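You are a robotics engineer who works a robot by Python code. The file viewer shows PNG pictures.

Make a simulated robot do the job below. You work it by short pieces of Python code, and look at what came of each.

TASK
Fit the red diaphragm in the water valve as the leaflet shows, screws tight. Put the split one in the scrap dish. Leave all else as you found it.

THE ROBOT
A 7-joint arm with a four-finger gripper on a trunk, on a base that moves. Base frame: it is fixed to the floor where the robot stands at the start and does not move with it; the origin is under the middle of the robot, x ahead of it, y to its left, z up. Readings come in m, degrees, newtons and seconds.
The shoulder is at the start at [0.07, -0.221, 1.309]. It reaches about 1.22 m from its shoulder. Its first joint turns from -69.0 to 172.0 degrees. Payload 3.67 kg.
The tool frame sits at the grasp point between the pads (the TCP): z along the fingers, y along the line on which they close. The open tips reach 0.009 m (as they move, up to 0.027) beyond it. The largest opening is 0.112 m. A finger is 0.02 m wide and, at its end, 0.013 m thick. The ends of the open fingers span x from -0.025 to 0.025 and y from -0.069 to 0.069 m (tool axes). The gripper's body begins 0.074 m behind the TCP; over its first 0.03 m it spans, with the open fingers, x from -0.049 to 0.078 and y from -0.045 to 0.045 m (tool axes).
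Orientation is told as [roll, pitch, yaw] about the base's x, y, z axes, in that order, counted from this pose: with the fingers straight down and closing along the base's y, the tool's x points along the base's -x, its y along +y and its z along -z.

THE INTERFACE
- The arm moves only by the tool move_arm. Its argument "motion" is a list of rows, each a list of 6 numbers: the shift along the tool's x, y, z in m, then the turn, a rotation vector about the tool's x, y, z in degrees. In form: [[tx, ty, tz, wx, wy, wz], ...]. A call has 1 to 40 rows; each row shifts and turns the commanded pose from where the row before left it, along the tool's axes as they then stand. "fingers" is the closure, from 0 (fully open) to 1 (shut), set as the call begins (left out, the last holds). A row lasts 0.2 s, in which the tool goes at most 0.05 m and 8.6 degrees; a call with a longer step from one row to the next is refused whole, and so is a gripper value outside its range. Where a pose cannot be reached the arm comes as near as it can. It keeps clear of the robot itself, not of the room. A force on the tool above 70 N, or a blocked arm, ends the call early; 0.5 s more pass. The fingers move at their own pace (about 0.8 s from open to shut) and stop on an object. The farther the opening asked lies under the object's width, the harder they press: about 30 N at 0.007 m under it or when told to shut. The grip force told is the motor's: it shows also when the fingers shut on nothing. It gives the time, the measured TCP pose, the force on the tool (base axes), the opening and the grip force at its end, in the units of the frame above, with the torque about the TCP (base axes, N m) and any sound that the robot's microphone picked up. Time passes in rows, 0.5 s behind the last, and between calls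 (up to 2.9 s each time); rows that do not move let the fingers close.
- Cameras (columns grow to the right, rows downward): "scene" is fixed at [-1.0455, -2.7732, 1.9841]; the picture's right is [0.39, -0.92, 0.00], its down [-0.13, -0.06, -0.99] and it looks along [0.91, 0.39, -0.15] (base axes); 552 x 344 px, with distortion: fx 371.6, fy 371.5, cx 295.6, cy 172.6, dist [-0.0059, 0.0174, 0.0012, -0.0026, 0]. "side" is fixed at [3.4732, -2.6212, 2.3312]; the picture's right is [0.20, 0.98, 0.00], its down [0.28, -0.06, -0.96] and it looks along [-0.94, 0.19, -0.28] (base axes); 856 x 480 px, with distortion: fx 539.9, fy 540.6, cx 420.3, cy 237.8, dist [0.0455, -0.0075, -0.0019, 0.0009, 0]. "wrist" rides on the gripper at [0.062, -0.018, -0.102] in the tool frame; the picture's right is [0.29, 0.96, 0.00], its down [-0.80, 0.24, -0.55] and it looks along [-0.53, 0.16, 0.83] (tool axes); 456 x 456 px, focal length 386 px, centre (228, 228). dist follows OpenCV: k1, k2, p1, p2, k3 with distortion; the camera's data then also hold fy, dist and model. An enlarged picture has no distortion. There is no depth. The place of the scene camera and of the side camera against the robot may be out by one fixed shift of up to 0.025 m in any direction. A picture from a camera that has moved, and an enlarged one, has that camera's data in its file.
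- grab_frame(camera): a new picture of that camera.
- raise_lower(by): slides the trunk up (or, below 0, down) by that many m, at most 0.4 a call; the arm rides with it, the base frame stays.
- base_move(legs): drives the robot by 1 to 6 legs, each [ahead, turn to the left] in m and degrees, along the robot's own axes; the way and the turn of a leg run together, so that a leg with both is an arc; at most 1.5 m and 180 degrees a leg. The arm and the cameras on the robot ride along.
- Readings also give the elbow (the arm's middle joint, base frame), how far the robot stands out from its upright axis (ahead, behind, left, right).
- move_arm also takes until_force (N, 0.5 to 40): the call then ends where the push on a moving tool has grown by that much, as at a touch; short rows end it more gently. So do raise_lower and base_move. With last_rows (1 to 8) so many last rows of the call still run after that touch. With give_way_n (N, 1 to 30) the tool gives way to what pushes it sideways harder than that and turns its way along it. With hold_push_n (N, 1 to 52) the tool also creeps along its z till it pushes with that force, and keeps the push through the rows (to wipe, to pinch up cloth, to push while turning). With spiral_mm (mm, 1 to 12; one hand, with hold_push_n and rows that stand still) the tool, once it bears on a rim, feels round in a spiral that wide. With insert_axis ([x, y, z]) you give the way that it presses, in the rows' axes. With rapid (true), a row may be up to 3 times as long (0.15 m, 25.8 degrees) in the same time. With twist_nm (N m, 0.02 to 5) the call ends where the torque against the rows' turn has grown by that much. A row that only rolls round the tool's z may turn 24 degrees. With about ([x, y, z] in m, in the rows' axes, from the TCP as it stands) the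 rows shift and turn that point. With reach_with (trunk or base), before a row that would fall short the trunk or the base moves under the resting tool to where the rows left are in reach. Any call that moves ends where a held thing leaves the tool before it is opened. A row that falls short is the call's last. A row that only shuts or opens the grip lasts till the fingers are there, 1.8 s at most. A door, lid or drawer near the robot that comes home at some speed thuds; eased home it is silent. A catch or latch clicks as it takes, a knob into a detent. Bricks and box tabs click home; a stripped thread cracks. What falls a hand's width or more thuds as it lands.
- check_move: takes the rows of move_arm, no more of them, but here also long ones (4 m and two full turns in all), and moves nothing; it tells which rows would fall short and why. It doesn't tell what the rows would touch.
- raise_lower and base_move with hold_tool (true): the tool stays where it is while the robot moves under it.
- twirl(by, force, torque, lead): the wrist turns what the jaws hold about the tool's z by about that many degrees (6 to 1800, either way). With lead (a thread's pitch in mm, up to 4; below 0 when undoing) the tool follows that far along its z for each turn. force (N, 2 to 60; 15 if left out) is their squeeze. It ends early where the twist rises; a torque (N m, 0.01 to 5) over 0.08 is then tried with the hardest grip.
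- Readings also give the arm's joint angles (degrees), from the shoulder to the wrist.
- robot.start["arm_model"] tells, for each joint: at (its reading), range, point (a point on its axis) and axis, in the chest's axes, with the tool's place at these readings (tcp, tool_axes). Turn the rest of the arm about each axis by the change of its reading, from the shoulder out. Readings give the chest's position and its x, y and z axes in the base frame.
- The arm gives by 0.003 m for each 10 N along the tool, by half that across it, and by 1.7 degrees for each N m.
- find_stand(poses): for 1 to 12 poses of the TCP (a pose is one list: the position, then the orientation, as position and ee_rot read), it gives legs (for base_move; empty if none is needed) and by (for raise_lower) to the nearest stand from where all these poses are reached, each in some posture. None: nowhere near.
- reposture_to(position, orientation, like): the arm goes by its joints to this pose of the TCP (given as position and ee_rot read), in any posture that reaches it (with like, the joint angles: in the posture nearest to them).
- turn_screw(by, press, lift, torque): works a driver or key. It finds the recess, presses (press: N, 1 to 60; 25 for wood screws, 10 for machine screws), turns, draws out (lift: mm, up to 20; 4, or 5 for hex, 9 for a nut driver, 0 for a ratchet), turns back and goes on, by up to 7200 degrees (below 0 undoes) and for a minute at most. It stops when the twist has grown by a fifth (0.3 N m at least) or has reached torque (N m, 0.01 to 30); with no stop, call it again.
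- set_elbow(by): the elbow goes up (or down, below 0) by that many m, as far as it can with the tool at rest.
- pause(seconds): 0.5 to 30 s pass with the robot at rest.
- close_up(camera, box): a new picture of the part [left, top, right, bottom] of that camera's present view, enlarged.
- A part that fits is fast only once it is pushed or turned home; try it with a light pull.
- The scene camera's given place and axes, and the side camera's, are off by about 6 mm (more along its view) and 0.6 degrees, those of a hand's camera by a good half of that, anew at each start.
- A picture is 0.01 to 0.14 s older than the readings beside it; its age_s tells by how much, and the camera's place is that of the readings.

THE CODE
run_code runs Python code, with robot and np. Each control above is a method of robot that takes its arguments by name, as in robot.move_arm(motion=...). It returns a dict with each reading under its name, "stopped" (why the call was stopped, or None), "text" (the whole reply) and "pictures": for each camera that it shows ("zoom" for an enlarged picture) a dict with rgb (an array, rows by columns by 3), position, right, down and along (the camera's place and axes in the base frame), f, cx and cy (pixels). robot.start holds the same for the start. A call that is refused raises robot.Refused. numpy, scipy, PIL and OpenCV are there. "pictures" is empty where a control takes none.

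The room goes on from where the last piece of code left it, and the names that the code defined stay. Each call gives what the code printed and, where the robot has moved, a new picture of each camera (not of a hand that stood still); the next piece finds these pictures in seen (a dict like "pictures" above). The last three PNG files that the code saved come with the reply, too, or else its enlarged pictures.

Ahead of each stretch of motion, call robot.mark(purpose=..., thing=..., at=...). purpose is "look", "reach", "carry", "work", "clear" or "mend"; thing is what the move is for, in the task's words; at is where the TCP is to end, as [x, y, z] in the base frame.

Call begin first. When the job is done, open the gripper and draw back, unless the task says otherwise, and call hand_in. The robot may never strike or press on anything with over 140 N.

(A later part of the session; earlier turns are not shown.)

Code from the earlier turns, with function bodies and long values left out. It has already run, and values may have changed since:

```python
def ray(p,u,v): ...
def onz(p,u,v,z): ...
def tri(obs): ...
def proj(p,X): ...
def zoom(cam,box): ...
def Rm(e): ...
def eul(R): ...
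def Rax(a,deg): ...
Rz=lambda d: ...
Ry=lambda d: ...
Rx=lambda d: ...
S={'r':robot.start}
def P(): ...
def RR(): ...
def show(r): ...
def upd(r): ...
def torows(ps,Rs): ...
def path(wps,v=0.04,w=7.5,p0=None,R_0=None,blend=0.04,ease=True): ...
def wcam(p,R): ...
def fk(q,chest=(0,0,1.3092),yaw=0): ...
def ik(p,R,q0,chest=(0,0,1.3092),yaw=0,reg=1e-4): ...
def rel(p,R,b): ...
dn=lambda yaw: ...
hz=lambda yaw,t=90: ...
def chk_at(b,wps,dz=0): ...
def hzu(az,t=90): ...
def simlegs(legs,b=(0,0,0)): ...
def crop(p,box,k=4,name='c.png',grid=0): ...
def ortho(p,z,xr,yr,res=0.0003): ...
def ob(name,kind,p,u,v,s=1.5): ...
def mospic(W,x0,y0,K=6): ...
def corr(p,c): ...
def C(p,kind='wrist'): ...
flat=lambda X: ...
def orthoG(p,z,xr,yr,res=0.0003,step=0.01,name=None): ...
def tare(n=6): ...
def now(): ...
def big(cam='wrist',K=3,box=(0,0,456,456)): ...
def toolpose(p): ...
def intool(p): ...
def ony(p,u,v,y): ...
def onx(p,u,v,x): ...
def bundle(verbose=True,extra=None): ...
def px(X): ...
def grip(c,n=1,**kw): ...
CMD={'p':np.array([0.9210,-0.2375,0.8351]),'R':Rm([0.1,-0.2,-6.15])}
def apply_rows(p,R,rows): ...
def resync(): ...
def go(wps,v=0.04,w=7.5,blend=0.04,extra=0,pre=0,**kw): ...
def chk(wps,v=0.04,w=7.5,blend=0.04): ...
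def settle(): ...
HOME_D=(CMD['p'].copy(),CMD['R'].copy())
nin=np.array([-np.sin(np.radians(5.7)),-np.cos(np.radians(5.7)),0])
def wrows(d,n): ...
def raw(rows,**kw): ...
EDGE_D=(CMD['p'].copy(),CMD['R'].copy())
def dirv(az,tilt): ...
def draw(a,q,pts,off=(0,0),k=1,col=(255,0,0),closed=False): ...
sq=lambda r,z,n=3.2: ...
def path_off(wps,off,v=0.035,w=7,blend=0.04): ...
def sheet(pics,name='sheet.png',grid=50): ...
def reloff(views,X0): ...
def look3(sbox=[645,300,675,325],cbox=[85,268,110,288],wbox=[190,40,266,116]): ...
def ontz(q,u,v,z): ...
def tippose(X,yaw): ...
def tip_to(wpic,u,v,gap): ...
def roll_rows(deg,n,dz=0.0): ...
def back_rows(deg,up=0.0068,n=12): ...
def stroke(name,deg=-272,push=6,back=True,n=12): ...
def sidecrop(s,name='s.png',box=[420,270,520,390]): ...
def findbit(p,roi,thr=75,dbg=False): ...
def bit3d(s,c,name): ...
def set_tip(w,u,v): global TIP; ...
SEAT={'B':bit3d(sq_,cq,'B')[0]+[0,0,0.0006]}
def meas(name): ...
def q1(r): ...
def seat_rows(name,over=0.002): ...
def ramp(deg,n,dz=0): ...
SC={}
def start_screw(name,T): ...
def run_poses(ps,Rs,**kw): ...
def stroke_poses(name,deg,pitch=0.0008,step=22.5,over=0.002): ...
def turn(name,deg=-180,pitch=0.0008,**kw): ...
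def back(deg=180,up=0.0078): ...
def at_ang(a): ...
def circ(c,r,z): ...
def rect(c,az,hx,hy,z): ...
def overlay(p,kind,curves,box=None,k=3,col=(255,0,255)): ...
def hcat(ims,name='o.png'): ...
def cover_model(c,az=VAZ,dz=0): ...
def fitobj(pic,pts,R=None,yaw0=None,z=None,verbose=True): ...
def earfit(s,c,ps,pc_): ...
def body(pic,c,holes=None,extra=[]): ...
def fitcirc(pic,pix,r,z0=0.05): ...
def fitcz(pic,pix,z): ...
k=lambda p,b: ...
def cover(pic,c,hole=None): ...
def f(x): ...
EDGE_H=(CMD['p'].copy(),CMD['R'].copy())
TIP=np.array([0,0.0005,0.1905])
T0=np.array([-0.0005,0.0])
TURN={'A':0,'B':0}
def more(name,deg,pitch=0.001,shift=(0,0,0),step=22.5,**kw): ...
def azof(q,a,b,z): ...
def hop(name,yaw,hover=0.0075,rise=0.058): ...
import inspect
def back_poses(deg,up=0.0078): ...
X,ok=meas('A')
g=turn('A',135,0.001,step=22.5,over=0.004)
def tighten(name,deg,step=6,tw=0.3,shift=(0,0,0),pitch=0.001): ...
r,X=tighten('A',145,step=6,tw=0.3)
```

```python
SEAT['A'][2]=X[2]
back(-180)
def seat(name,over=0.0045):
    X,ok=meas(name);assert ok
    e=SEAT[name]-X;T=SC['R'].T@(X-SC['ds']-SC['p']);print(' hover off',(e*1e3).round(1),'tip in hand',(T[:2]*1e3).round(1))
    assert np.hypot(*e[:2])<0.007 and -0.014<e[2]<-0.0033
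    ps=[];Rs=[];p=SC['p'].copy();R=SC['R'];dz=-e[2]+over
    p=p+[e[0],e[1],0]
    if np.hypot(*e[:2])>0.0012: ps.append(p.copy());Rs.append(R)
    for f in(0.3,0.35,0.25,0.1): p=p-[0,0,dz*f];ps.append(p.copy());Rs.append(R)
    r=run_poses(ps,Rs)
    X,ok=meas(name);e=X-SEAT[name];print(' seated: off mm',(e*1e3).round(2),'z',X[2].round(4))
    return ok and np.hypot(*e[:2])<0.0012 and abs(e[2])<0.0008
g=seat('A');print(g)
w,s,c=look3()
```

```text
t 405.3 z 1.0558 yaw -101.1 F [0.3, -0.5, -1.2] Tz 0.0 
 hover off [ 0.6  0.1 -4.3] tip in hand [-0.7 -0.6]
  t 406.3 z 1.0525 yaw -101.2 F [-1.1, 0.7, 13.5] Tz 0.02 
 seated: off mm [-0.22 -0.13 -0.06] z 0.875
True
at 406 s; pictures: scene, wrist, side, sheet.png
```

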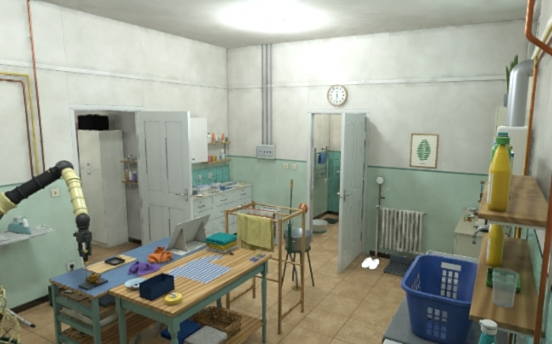

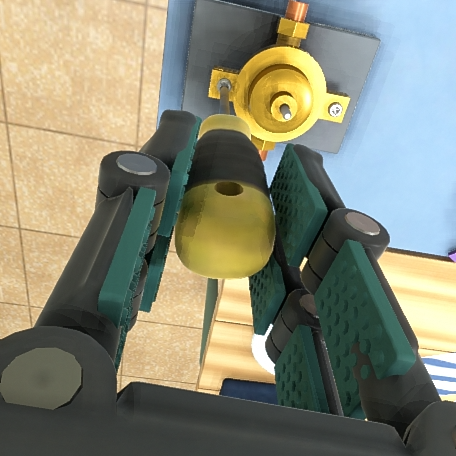

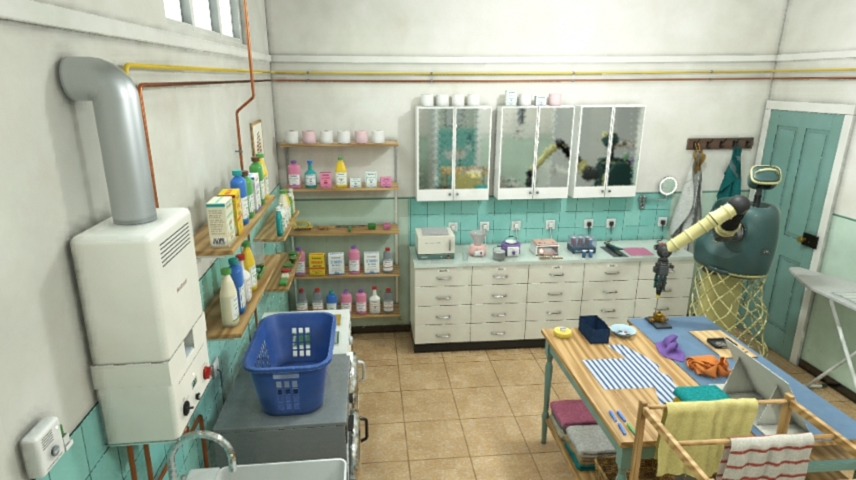

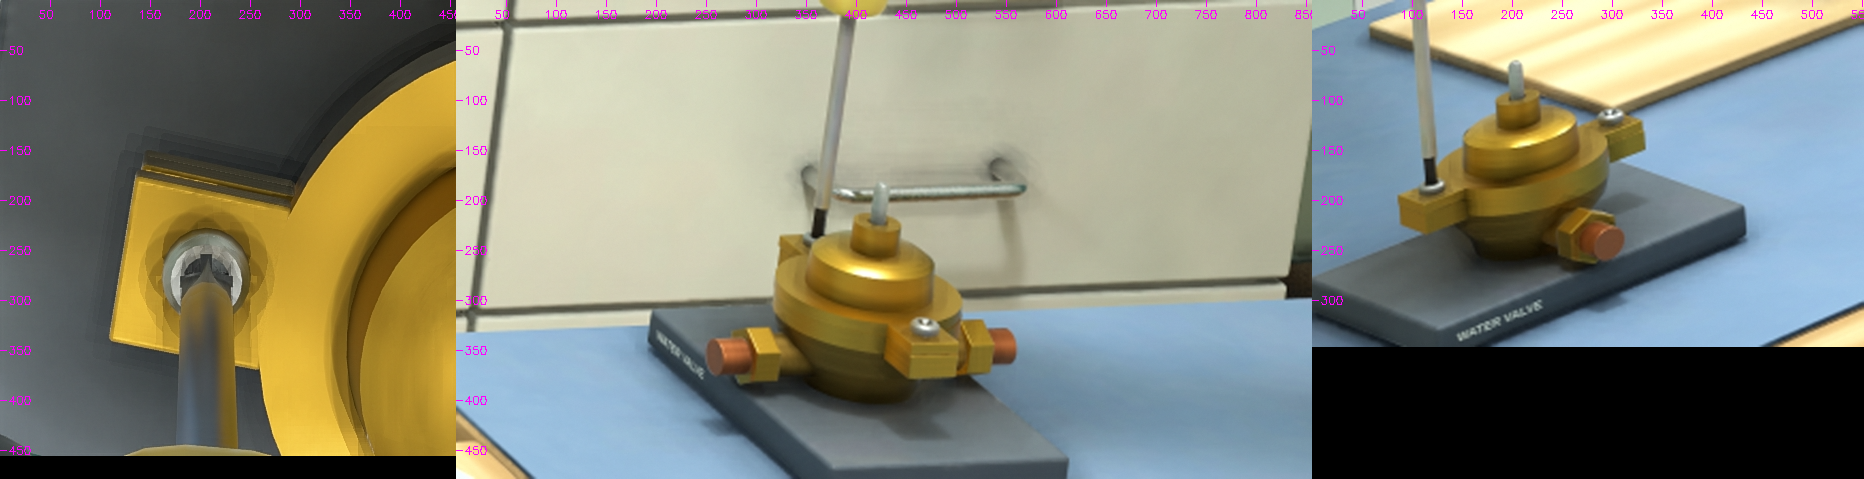

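```python
r,X=tighten('A',48,step=4,tw=0.3)
w,s,c=look3()
```

```text
t 409.3 z 1.0521 yaw -126.2 F [-0.7, 0.4, 1.5] Tz -0.02 stopped in row 7: the torque grew by the amount asked; the commanded pose is now the measured one
t: 409.3
position: [0.618, -0.5122, 1.0521]
ee_rot: [0.1, 0.2, -126.2]
ft_force: [-0.7, 0.4, 1.5]
torque: [0.08, 0.02, -0.02]
opening: 0.0317
gripper_force: 30.2
joint angles: [124.0, 21.5, -70.4, 110.4, 65.7, -51.7, 6.5]
elbow: [0.7817, -0.1605, 1.5607]
joints allow a turn about the tool's z of: [170.0, -240.0]
trunk travel left (down, up): [-0.756, 0.084]
robot x, y, heading: [0.3344, 0.2991, -1.9]
stands out: [0.564, 0.28, 0.3, 0.87]
chest position: [0.3296, 0.3012, 1.3085]
chest axes: [[0.9993, -0.0384, -0.0001], [0.0384, 0.9993, 0.0008], [0.0001, -0.0008, 1.0]]
stopped in row 7: the torque grew by the amount asked; the commanded pose is now the measured one
turned 25.0 total 1474.9 bit [ 0.6175 -0.5116  0.875 ] [-0.07 -0.2   0.01]
at 409 s; pictures: scene, wrist, side, sheet.png
```

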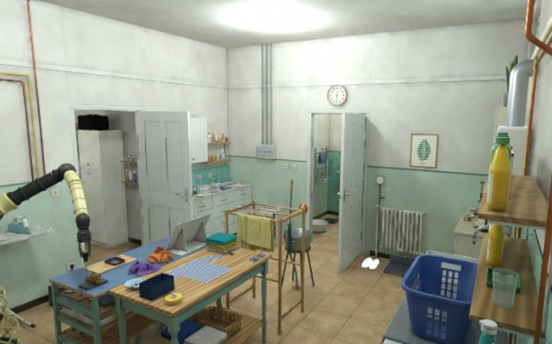

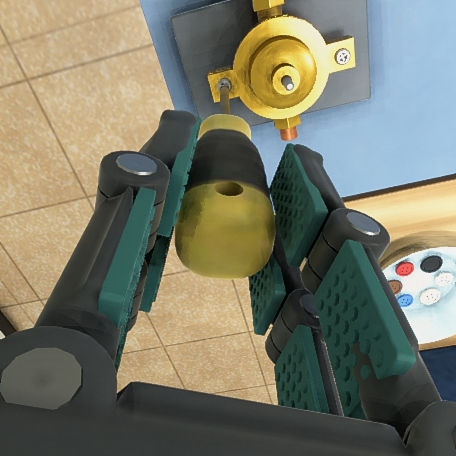

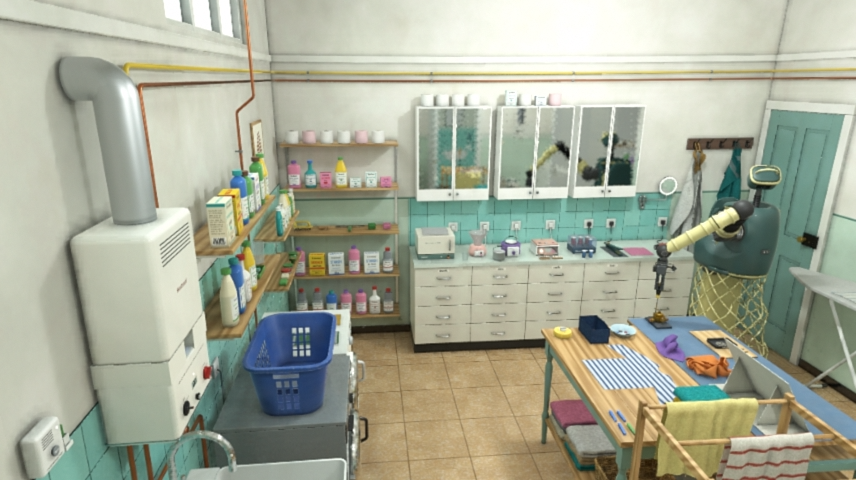

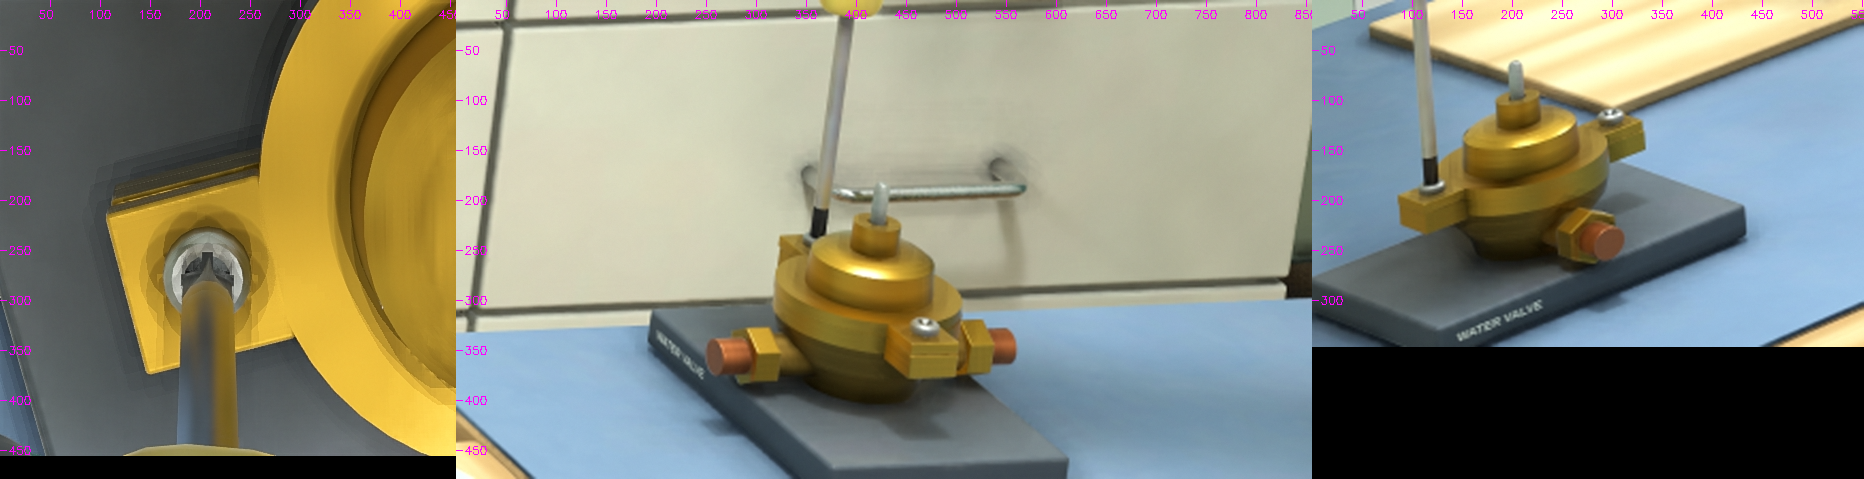

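```python
SC['p']=SC['p']+[0,0,0.0036]
def snug(name,deg,press=0.0045,step=3,tw=0.5):
    p=SC['p'];R=SC['R'];T=np.r_[T0,0.179];ps=[p-[0,0,press*0.6],p-[0,0,press]];Rs=[R,R];t=ps[-1]+R@T;n=int(np.ceil(deg/step))
    y0=S['r']['ee_rot'][2]
    for s in np.arange(1,n+1)/n:
        Rk=R@Rz(deg*s);ps.append(t-Rk@T);Rs.append(Rk)
    r=run_poses(ps,Rs,twist_nm=tw);print(r['text'])
    d=(y0-r['ee_rot'][2]+20)%360-20
    if r['stopped']:
        Rk=R@Rz(d);SC['R']=Rk;SC['p']=t-Rk@T+[0,0,press]
    TURN[name]+=d
    X,ok=meas(name);print('turned',d,'total',TURN[name],'bit',X.round(4),((X-SEAT[name])*1e3).round(2))
    return r
r=snug('A',9)
w,s,c=look3()
```

```text
t 411.0 z 1.0522 yaw -134.7 F [-0.6, -0.1, 9.8] Tz 0.51 
t: 411.0
position: [0.6181, -0.5119, 1.0522]
ee_rot: [-0.2, 0.0, -134.7]
ft_force: [-0.6, -0.1, 9.8]
torque: [0.1, -0.03, 0.51]
opening: 0.0317
gripper_force: 29.5
joint angles: [122.2, 21.0, -70.9, 110.2, 67.1, -53.1, 14.4]
elbow: [0.7894, -0.1547, 1.5495]
joints allow a turn about the tool's z of: [160.0, -250.0]
trunk travel left (down, up): [-0.756, 0.084]
robot x, y, heading: [0.3344, 0.2991, -1.9]
stands out: [0.573, 0.28, 0.3, 0.869]
chest position: [0.3297, 0.3024, 1.3082]
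chest axes: [[0.9993, -0.0384, 0.0], [0.0384, 0.9993, -0.0001], [0.0, 0.0001, 1.0]]
turned 8.499999999999986 total 1483.4 bit [ 0.6175 -0.5115  0.875 ] [-0.1  -0.15 -0.  ]
at 411 s; pictures: scene, wrist, side, sheet.png
```

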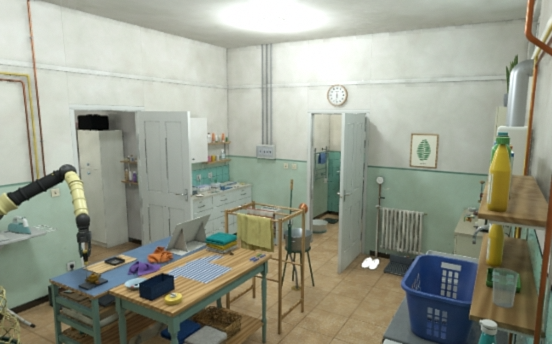

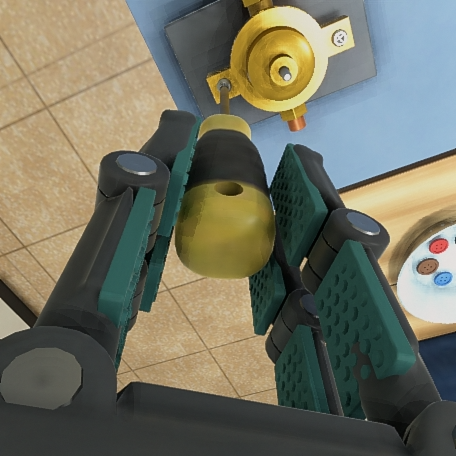

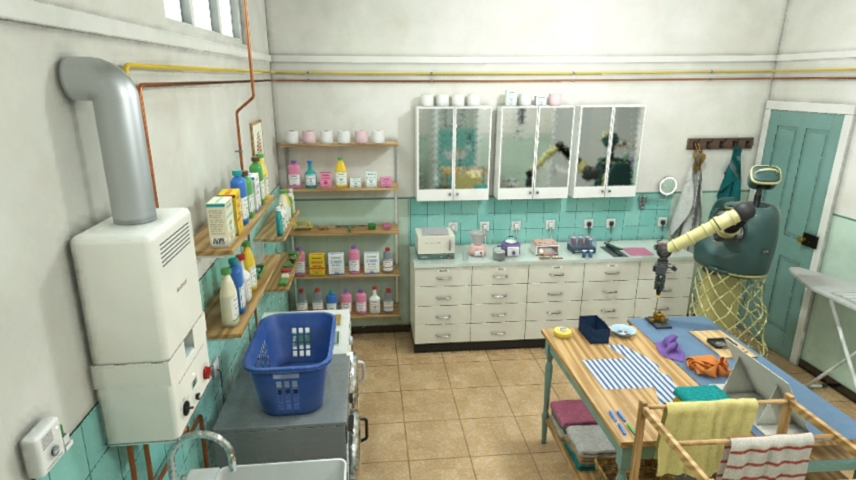

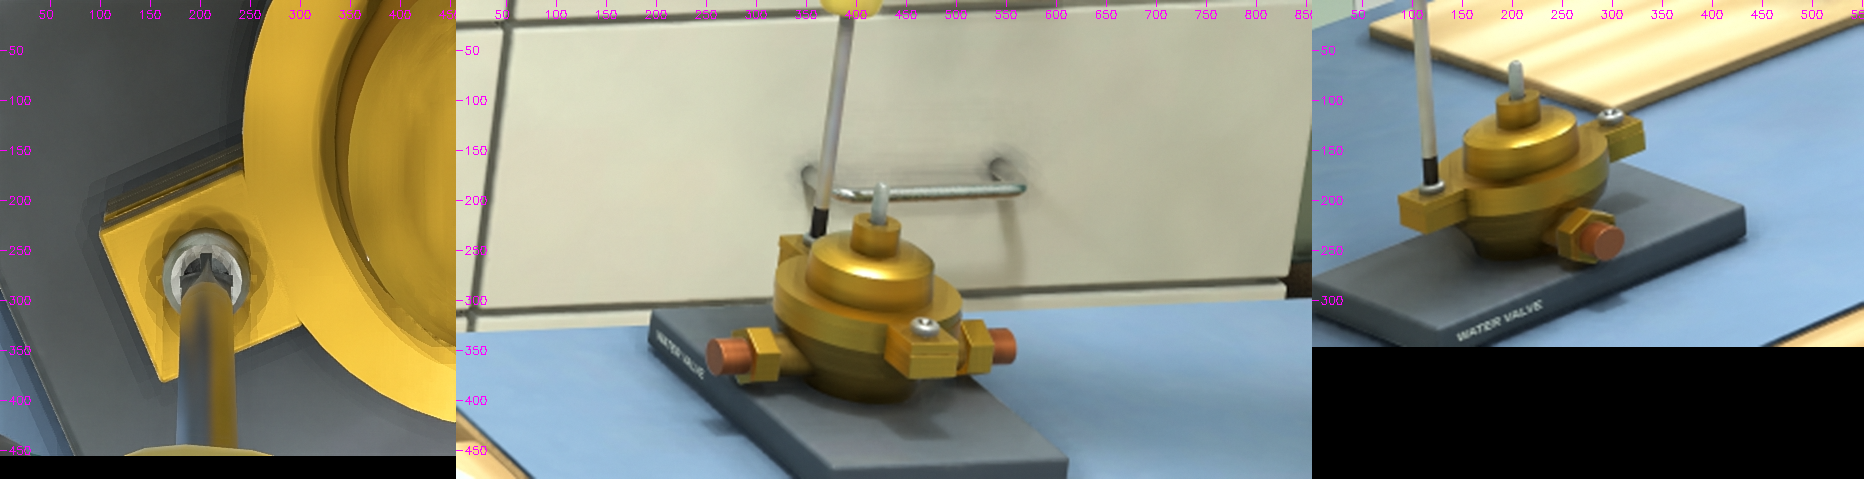

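```python
robot.mark(purpose='reach',thing='second cover screw',at=[0.704,-0.521,1.06])
p0,R0_=SC['p'].copy(),SC['R'].copy()
ps0=[p0+[0,0,0.003],p0+[0,0,0.012]];Rs0=[R0_@Rz(-1.5)]*2
SC['p'],SC['R']=ps0[-1],Rs0[-1]
ps,Rs=hop('B',-0.7,hover=0.0075)
SC['p'],SC['R']=p0,R0_
ps=ps0+ps;Rs=Rs0+Rs
rows=torows([p0]+ps,[R0_]+Rs);print(len(rows),robot.check_move(motion=rows)['text'])
print(np.array([p+R@TIP for p,R in zip(ps,Rs)]).round(3));print([round(eul(R)[2]) for R in Rs])
```

```text
21 every row is in reach
[[ 0.617 -0.514  0.857]
 [ 0.617 -0.514  0.866]
 [ 0.617 -0.514  0.871]
 [ 0.618 -0.514  0.881]
 [ 0.618 -0.514  0.89 ]
 [ 0.619 -0.514  0.899]
 [ 0.623 -0.514  0.906]
 [ 0.629 -0.515  0.911]
 [ 0.637 -0.516  0.915]
 [ 0.646 -0.516  0.918]
 [ 0.655 -0.517  0.92 ]
 [ 0.664 -0.518  0.92 ]
 [ 0.673 -0.519  0.919]
 [ 0.682 -0.52   0.916]
 [ 0.691 -0.521  0.912]
 [ 0.697 -0.521  0.907]
 [ 0.702 -0.522  0.901]
 [ 0.704 -0.522  0.892]
 [ 0.704 -0.522  0.883]
 [ 0.704 -0.522  0.873]
 [ 0.705 -0.522  0.868]]
[-134, -134, -134, -130, -122, -113, -105, -97, -89, -81, -73, -65, -57, -49, -41, -33, -25, -17, -9, -1, -1]
at 411 s; pictures: scene, wrist, side
```

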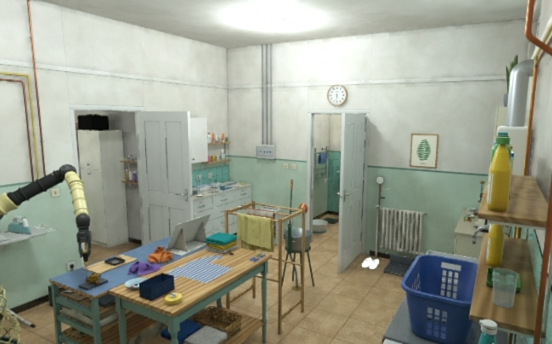

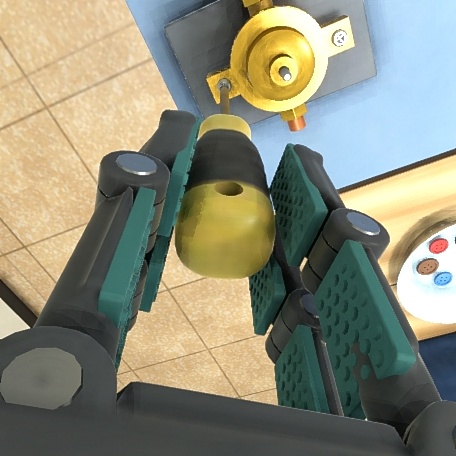

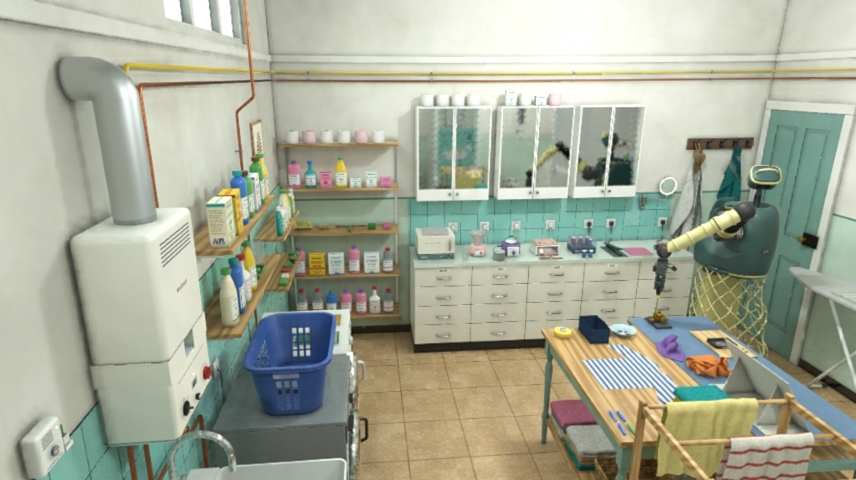

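```python
r=run_poses(ps,Rs);print(r['joint angles'])
X,ok=meas('B');print((SEAT['B']-X)*1e3,ok)
w,s,c=look3()
```

```text
t 415.6 z 1.0601 yaw -0.9 F [0.3, 0.6, -1.7] Tz 0.03 
[143.1, 28.8, -56.6, 104.0, 29.1, -36.7, -85.1]
[ 1.10124196  1.87829824 -7.50308371] True
at 416 s; pictures: scene, wrist, side, sheet.png
```

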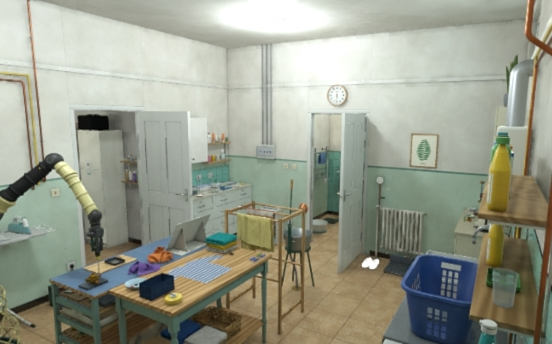

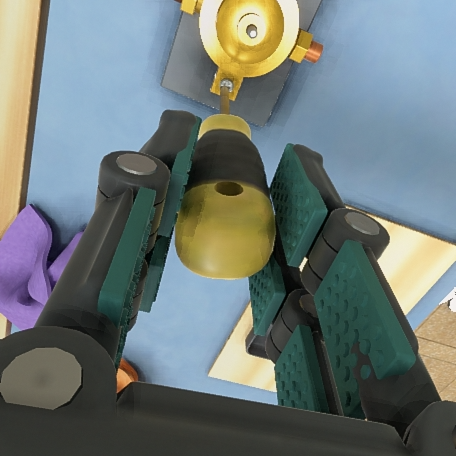

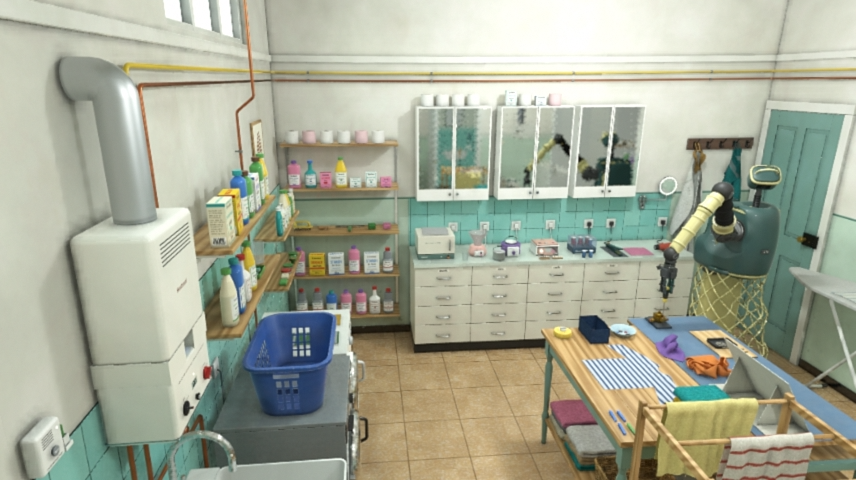

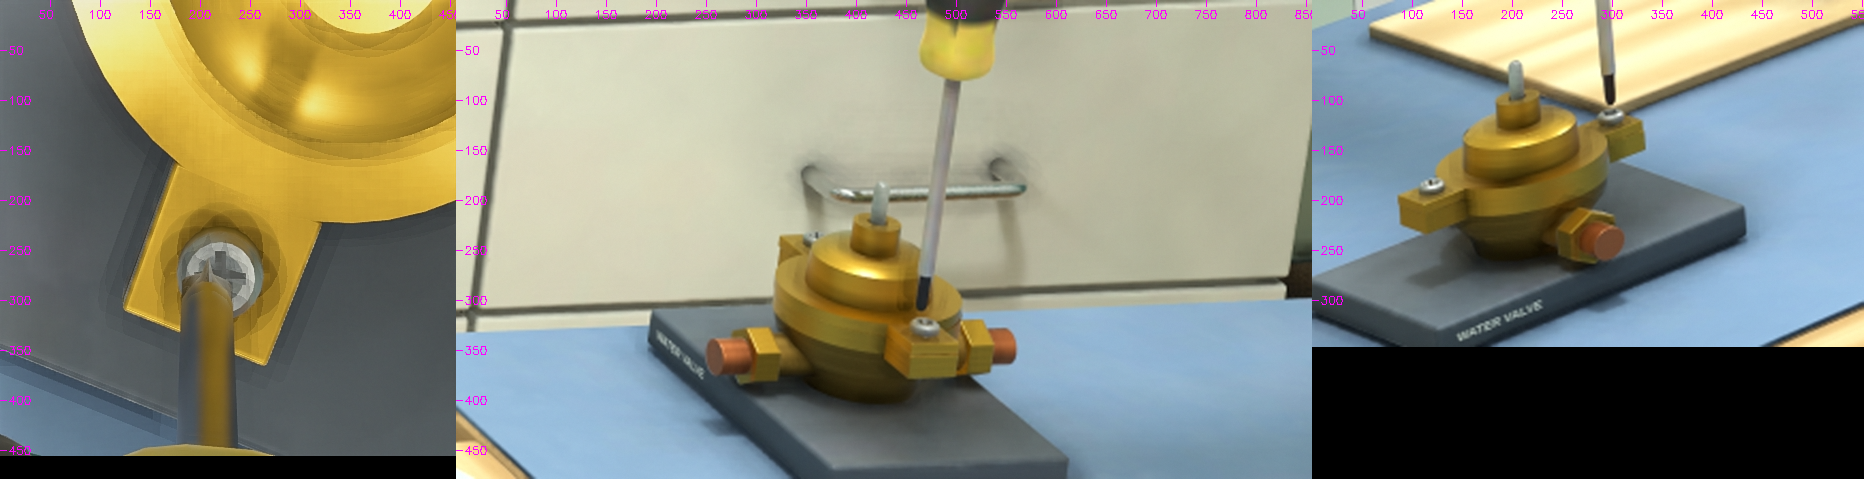

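```python
robot.mark(purpose='work',thing='second cover screw',at=[0.704,-0.521,1.052])
g=seat('B',over=0.003);print(g)
if g:
    r=more('B',270,0.001,step=22.5,twist_nm=0.3);print(r['text'])
w,s,c=look3()
```

```text
hover off [ 1.1  1.9 -7.5] tip in hand [-1.6 -2.1]
  t 416.8 z 1.0525 yaw -1.0 F [-0.4, 1.1, 6.0] Tz 0.01 
 seated: off mm [-0.01  0.23 -0.14] z 0.8762
True
  t 419.8 z 1.0523 yaw 89.2 F [-0.5, -0.9, 8.3] Tz 0.01 
 seated: moved mm [-0.02  0.26 -0.84] z 0.8755
t: 419.8
position: [0.7021, -0.5196, 1.0523]
ee_rot: [-0.1, 0.3, 89.2]
ft_force: [-0.5, -0.9, 8.3]
torque: [-0.02, 0.1, 0.01]
opening: 0.0317
gripper_force: 29.9
joint angles: [105.8, 13.5, -75.8, 104.1, 78.8, -69.1, 155.1]
elbow: [0.8656, -0.0959, 1.4376]
joints allow a turn about the tool's z of: [10.0, -360.0]
trunk travel left (down, up): [-0.756, 0.084]
robot x, y, heading: [0.3344, 0.2991, -1.9]
stands out: [0.641, 0.28, 0.3, 0.893]
chest position: [0.3292, 0.3026, 1.3092]
chest axes: [[0.9993, -0.0383, 0.0001], [0.0383, 0.9993, -0.0001], [-0.0001, 0.0001, 1.0]]
at 420 s; pictures: scene, wrist, side, sheet.png
```

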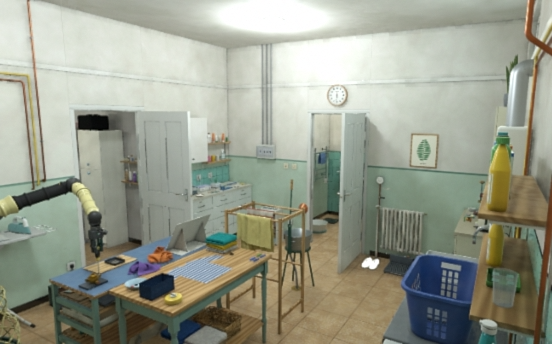

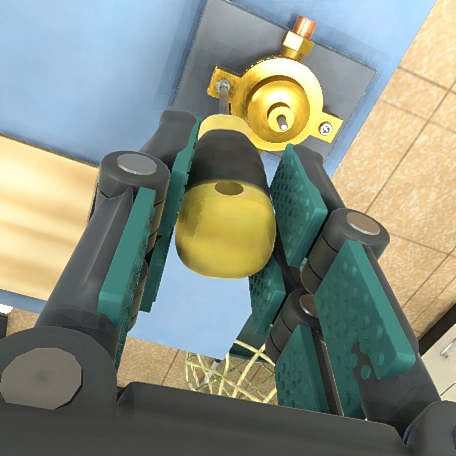

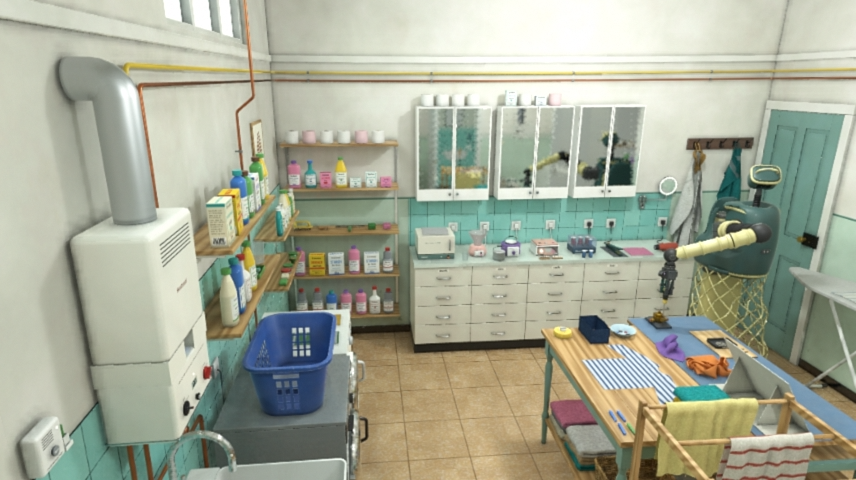

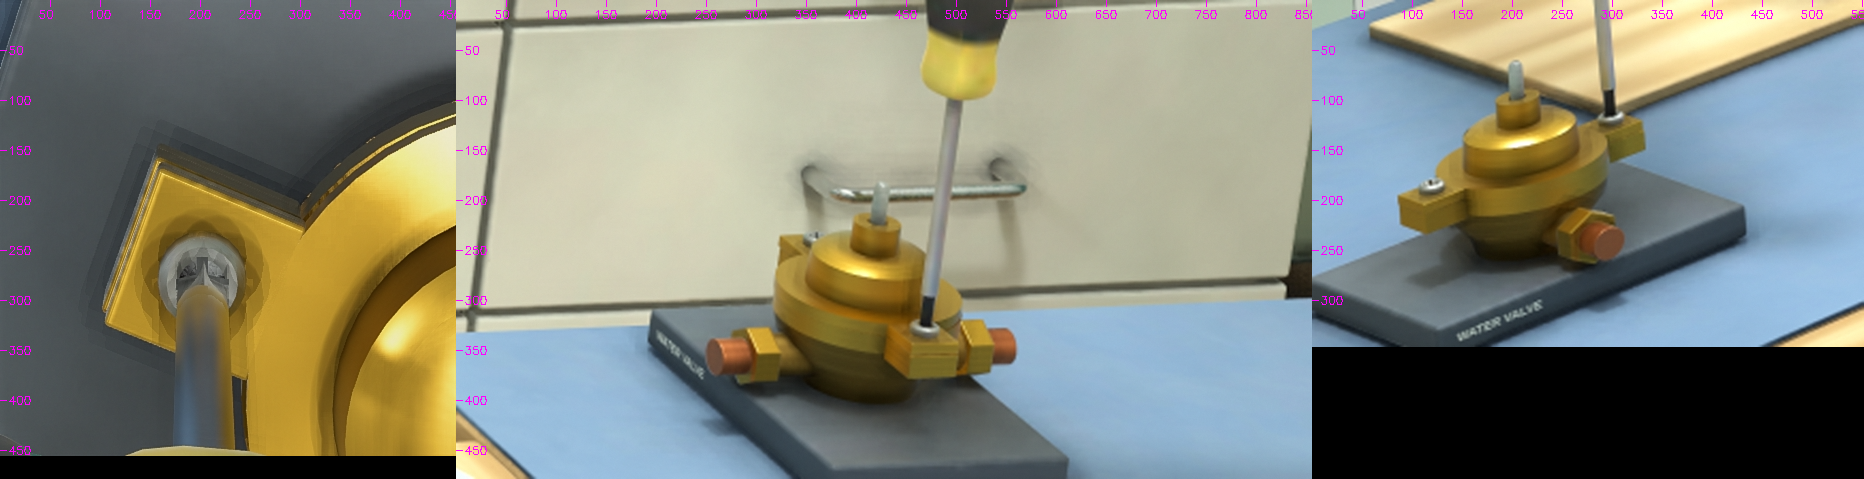

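```python
SEAT['B'][1]+=0.0002
back(-180)
g=seat('B',over=0.0045);print(g)
if g:
    r,X=tighten('B',180,step=5,tw=0.45)
w,s,c=look3()
```

```text
t 422.5 z 1.0588 yaw -90.8 F [-0.1, -0.3, -0.4] Tz -0.01 
 hover off [ 1.5  0.8 -5.6] tip in hand [-3.2 -0.3]
  t 423.9 z 1.053 yaw -91.0 F [0.1, 0.1, 8.6] Tz 0.0 
 seated: off mm [ 0.2   0.07 -0.04] z 0.8754
True
  t 431.4 z 1.0527 yaw 136.9 F [-0.4, -0.1, 1.1] Tz 0.05 stopped in row 28: the torque grew by the amount asked; the commanded pose is now the measured one
t: 431.4
position: [0.7042, -0.518, 1.0527]
ee_rot: [0.5, 0.0, 136.9]
ft_force: [-0.4, -0.1, 1.1]
torque: [0.1, -0.03, 0.05]
opening: 0.0317
gripper_force: 29.6
joint angles: [109.9, 14.2, -73.4, 104.1, 74.8, -64.9, 108.9]
elbow: [0.8528, -0.1004, 1.4656]
joints allow a turn about the tool's z of: [60.0, -360.0]
trunk travel left (down, up): [-0.755, 0.085]
robot x, y, heading: [0.3344, 0.2991, -1.9]
stands out: [0.631, 0.28, 0.3, 0.867]
chest position: [0.33, 0.301, 1.3076]
chest axes: [[0.9993, -0.0383, -0.0001], [0.0383, 0.9993, 0.0007], [0.0001, -0.0007, 1.0]]
stopped in row 28: the torque grew by the amount asked; the commanded pose is now the measured one
turned 132.1 total 1482.1 bit [ 0.7034 -0.5208  0.8752] [ 0.04  0.07 -0.22]
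at 431 s; pictures: scene, wrist, side, sheet.png
```

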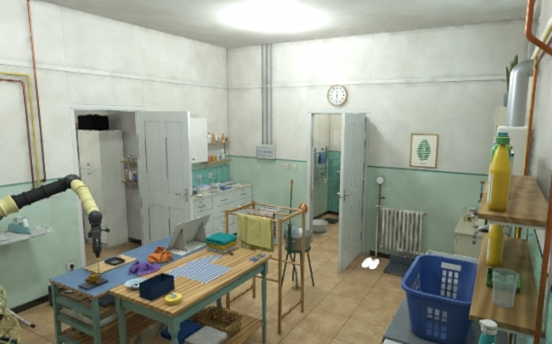

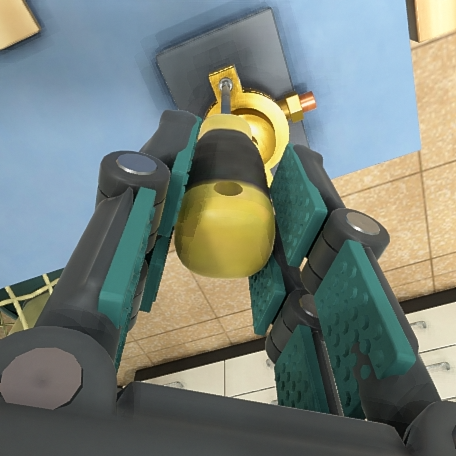

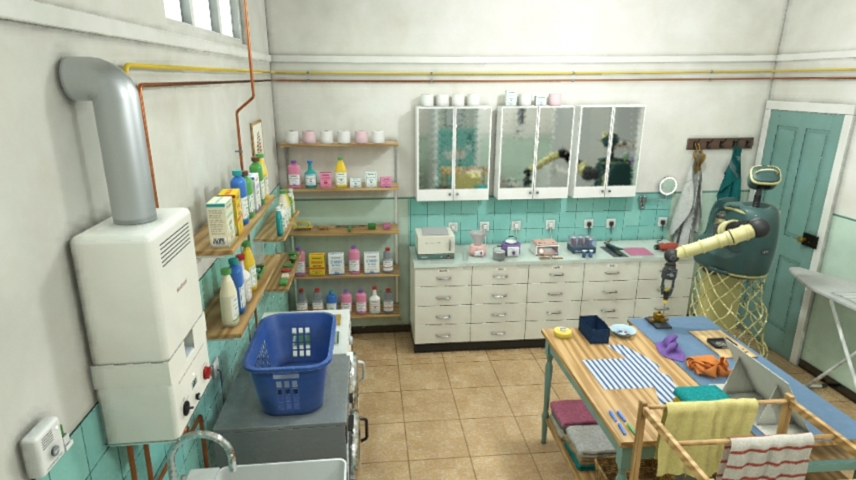

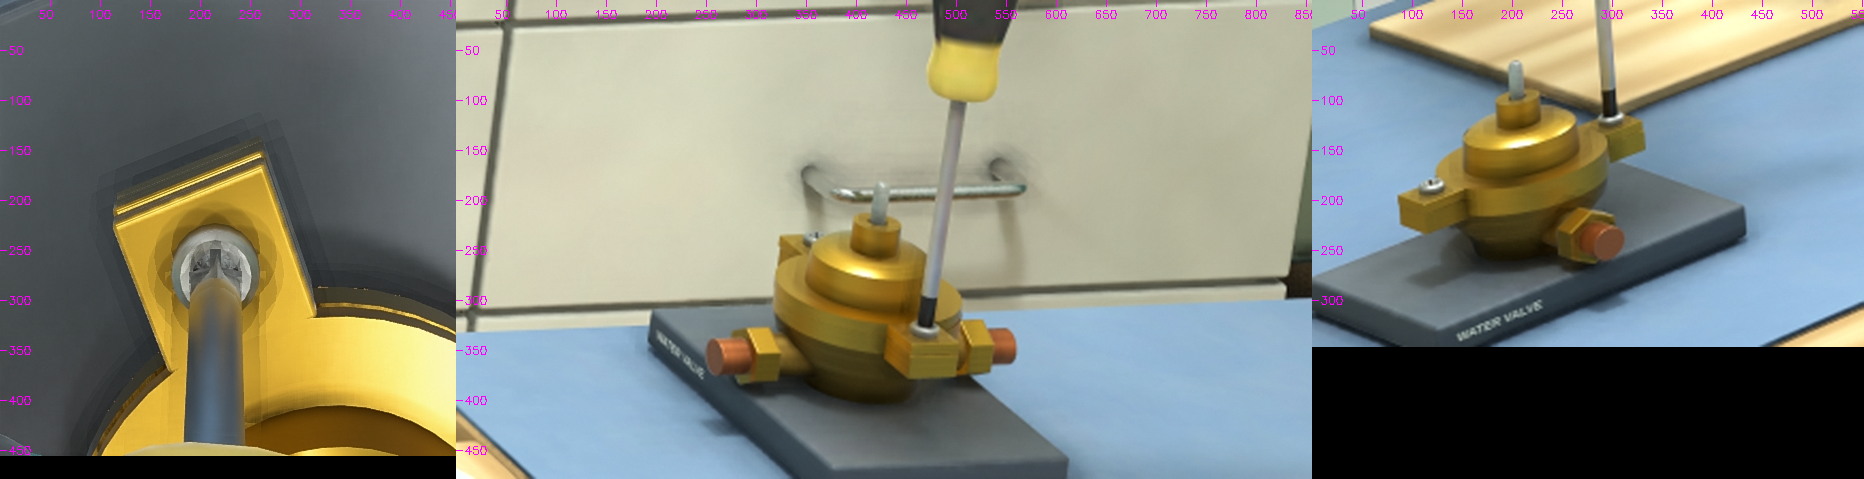

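```python
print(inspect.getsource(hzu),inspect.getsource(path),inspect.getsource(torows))
resync();print(CMD, eul(CMD['R']))
print(EDGE_H, EDGE_D, HOME_D, nin)
RH=hzu(-95.7,86.4);pH=np.array([0.731,-0.126,0.818])
t0=CMD['p']+CMD['R']@TIP;tend=pH+RH@TIP+[0,0,0.015];print(t0,tend)
wps=[(t0+[0,0,0.04],CMD['R']),([0.70,-0.45,0.92],hzu(-95.7,25)),(tend+[0,-0.02,0.03],hzu(-95.7,72)),(tend,RH)]
rows,o=path_off(wps,TIP,v=0.03,w=8.2,blend=0.03);print(len(rows));print(robot.check_move(motion=rows)['text'])
```

```text
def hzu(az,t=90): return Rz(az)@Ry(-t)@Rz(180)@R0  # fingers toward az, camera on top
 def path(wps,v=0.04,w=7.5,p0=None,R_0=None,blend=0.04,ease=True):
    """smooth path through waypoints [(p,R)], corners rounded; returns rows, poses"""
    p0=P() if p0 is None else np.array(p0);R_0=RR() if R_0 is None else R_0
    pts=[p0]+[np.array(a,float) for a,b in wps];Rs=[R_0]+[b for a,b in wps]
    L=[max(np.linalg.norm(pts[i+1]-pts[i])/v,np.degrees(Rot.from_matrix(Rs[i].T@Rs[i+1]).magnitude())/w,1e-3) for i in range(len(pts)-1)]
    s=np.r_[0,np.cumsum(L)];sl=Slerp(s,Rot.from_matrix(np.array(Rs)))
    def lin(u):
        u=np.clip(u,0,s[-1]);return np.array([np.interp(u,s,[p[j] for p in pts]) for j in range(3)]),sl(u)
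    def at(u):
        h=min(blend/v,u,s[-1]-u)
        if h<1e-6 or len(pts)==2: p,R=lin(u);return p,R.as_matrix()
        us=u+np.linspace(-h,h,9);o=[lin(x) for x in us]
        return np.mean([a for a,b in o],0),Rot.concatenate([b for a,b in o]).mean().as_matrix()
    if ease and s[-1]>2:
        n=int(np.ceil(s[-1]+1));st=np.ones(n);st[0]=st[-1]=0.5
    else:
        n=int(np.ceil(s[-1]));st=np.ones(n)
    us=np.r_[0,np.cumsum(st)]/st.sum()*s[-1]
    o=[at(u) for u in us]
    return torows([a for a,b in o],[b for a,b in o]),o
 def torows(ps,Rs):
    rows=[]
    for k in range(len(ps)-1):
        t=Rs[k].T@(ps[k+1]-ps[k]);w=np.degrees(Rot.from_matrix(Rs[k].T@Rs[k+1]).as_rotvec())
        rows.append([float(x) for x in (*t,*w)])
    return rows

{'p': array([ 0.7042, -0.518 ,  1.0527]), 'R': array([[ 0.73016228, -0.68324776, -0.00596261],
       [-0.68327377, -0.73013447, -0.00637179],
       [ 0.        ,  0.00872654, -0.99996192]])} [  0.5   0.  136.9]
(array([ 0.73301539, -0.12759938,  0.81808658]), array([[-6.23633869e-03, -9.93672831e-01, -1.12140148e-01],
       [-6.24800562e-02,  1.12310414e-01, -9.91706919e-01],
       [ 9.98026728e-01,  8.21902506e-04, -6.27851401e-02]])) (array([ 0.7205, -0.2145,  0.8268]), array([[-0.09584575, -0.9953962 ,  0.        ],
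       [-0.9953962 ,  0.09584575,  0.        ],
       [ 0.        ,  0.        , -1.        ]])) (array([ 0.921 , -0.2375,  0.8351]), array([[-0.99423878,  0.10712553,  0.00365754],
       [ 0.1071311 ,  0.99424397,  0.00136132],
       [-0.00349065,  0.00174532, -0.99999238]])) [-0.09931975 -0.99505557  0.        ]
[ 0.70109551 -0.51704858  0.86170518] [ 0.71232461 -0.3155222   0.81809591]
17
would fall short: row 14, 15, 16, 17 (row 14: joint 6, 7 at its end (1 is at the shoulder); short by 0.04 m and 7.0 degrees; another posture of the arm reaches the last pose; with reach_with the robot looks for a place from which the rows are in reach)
at 431 s; pictures: scene, wrist, side
```

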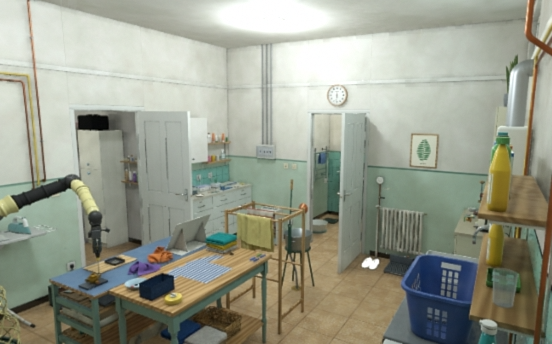

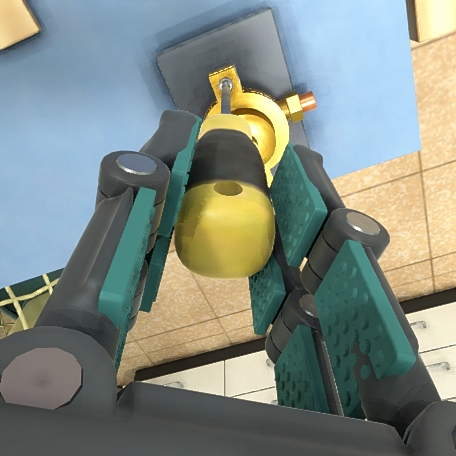

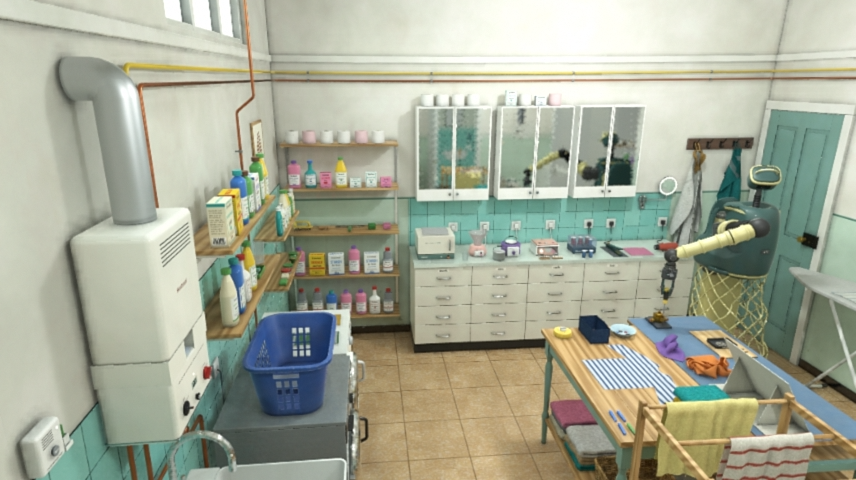

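```python
def Rtp(phi,th,az=-95.7): return Rz(az)@Ry(-th)@Rz(-az)@dn(phi)
print(np.abs(Rtp(84.3,86.4)-RH).max())
wps=[(t0+[0,0,0.022],CMD['R']),(t0+[0,0.004,0.055],Rtp(-195,0)),([0.70,-0.475,0.93],Rtp(-100,5)),([0.70,-0.425,0.92],Rtp(-5.7,22)),(tend+[0,-0.02,0.03],hzu(-95.7,72)),(tend+[0,-0.004,0.012],hzu(-95.7,83))]
rows,o=path_off(wps,TIP,v=0.022,w=8.4,blend=0.02);print(len(rows))
A_=np.array(rows);print(np.linalg.norm(A_[:,:3],axis=1).max(),np.linalg.norm(A_[:,3:],axis=1).max())
print(np.array([[*p,*(p-R@TIP)] for p,R in o]).round(3))
print(A_[:4].round(4))
print(robot.check_move(motion=rows[:40])['text'])
```

```text
1.1102230246251565e-16
42
0.03587415332016414 8.25256093981744
[[ 0.701 -0.517  0.862  0.704 -0.518  1.053]
 [ 0.701 -0.517  0.873  0.704 -0.518  1.064]
 [ 0.701 -0.516  0.888  0.704 -0.517  1.079]
 [ 0.701 -0.515  0.898  0.704 -0.516  1.089]
 [ 0.701 -0.514  0.908  0.704 -0.515  1.099]
 [ 0.701 -0.512  0.915  0.704 -0.513  1.106]
 [ 0.701 -0.509  0.918  0.705 -0.509  1.109]
 [ 0.701 -0.506  0.919  0.706 -0.504  1.11 ]
 [ 0.701 -0.503  0.92   0.707 -0.499  1.111]
 [ 0.701 -0.5    0.921  0.707 -0.494  1.112]
 [ 0.701 -0.496  0.923  0.708 -0.488  1.113]
 [ 0.701 -0.493  0.924  0.708 -0.483  1.114]
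 [ 0.7   -0.49   0.925  0.707 -0.478  1.115]
 [ 0.7   -0.486  0.926  0.707 -0.473  1.116]
 [ 0.7   -0.483  0.927  0.706 -0.467  1.117]
 [ 0.7   -0.48   0.928  0.704 -0.463  1.119]
 [ 0.7   -0.476  0.929  0.704 -0.457  1.119]
 [ 0.7   -0.473  0.929  0.705 -0.451  1.119]
 [ 0.7   -0.468  0.929  0.708 -0.443  1.118]
 [ 0.7   -0.464  0.928  0.711 -0.434  1.116]
 [ 0.7   -0.46   0.927  0.713 -0.425  1.114]
 [ 0.7   -0.455  0.926  0.714 -0.416  1.112]
 [ 0.7   -0.451  0.925  0.715 -0.407  1.11 ]
 [ 0.7   -0.447  0.924  0.715 -0.397  1.108]
 [ 0.7   -0.442  0.923  0.714 -0.388  1.106]
 [ 0.7   -0.438  0.923  0.713 -0.379  1.104]
 [ 0.7   -0.434  0.922  0.711 -0.37   1.101]
 [ 0.7   -0.429  0.921  0.708 -0.361  1.099]
 [ 0.7   -0.424  0.919  0.708 -0.351  1.095]
 [ 0.701 -0.418  0.914  0.716 -0.337  1.087]
 [ 0.702 -0.41   0.908  0.727 -0.32   1.075]
 [ 0.703 -0.403  0.902  0.736 -0.303  1.062]
 [ 0.704 -0.396  0.896  0.743 -0.285  1.047]
 [ 0.705 -0.388  0.891  0.748 -0.267  1.032]
 [ 0.706 -0.381  0.885  0.752 -0.249  1.015]
 [ 0.707 -0.374  0.879  0.753 -0.232  0.998]
 [ 0.708 -0.366  0.873  0.753 -0.215  0.981]
 [ 0.709 -0.359  0.867  0.75  -0.199  0.964]
 [ 0.71  -0.351  0.861  0.746 -0.184  0.946]
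 [ 0.711 -0.344  0.855  0.739 -0.17   0.929]
 [ 0.712 -0.336  0.848  0.733 -0.156  0.908]
 [ 0.712 -0.326  0.837  0.731 -0.14   0.877]
 [ 0.712 -0.32   0.83   0.731 -0.131  0.856]]
[[ 0.0000e+00  1.0000e-04 -1.0800e-02  0.0000e+00  0.0000e+00 -0.0000e+00]
 [-5.0000e-04 -3.0000e-04 -1.5000e-02  7.9800e-02  2.0000e-02 -4.5775e+00]
 [-8.0000e-04 -7.0000e-04 -1.0600e-02  1.3340e-01  3.3400e-02 -7.6519e+00]
 [-7.0000e-04 -9.0000e-04 -9.7000e-03  1.4370e-01  3.5900e-02 -8.2512e+00]]
every row is in reach
at 431 s; pictures: scene, wrist, side
```

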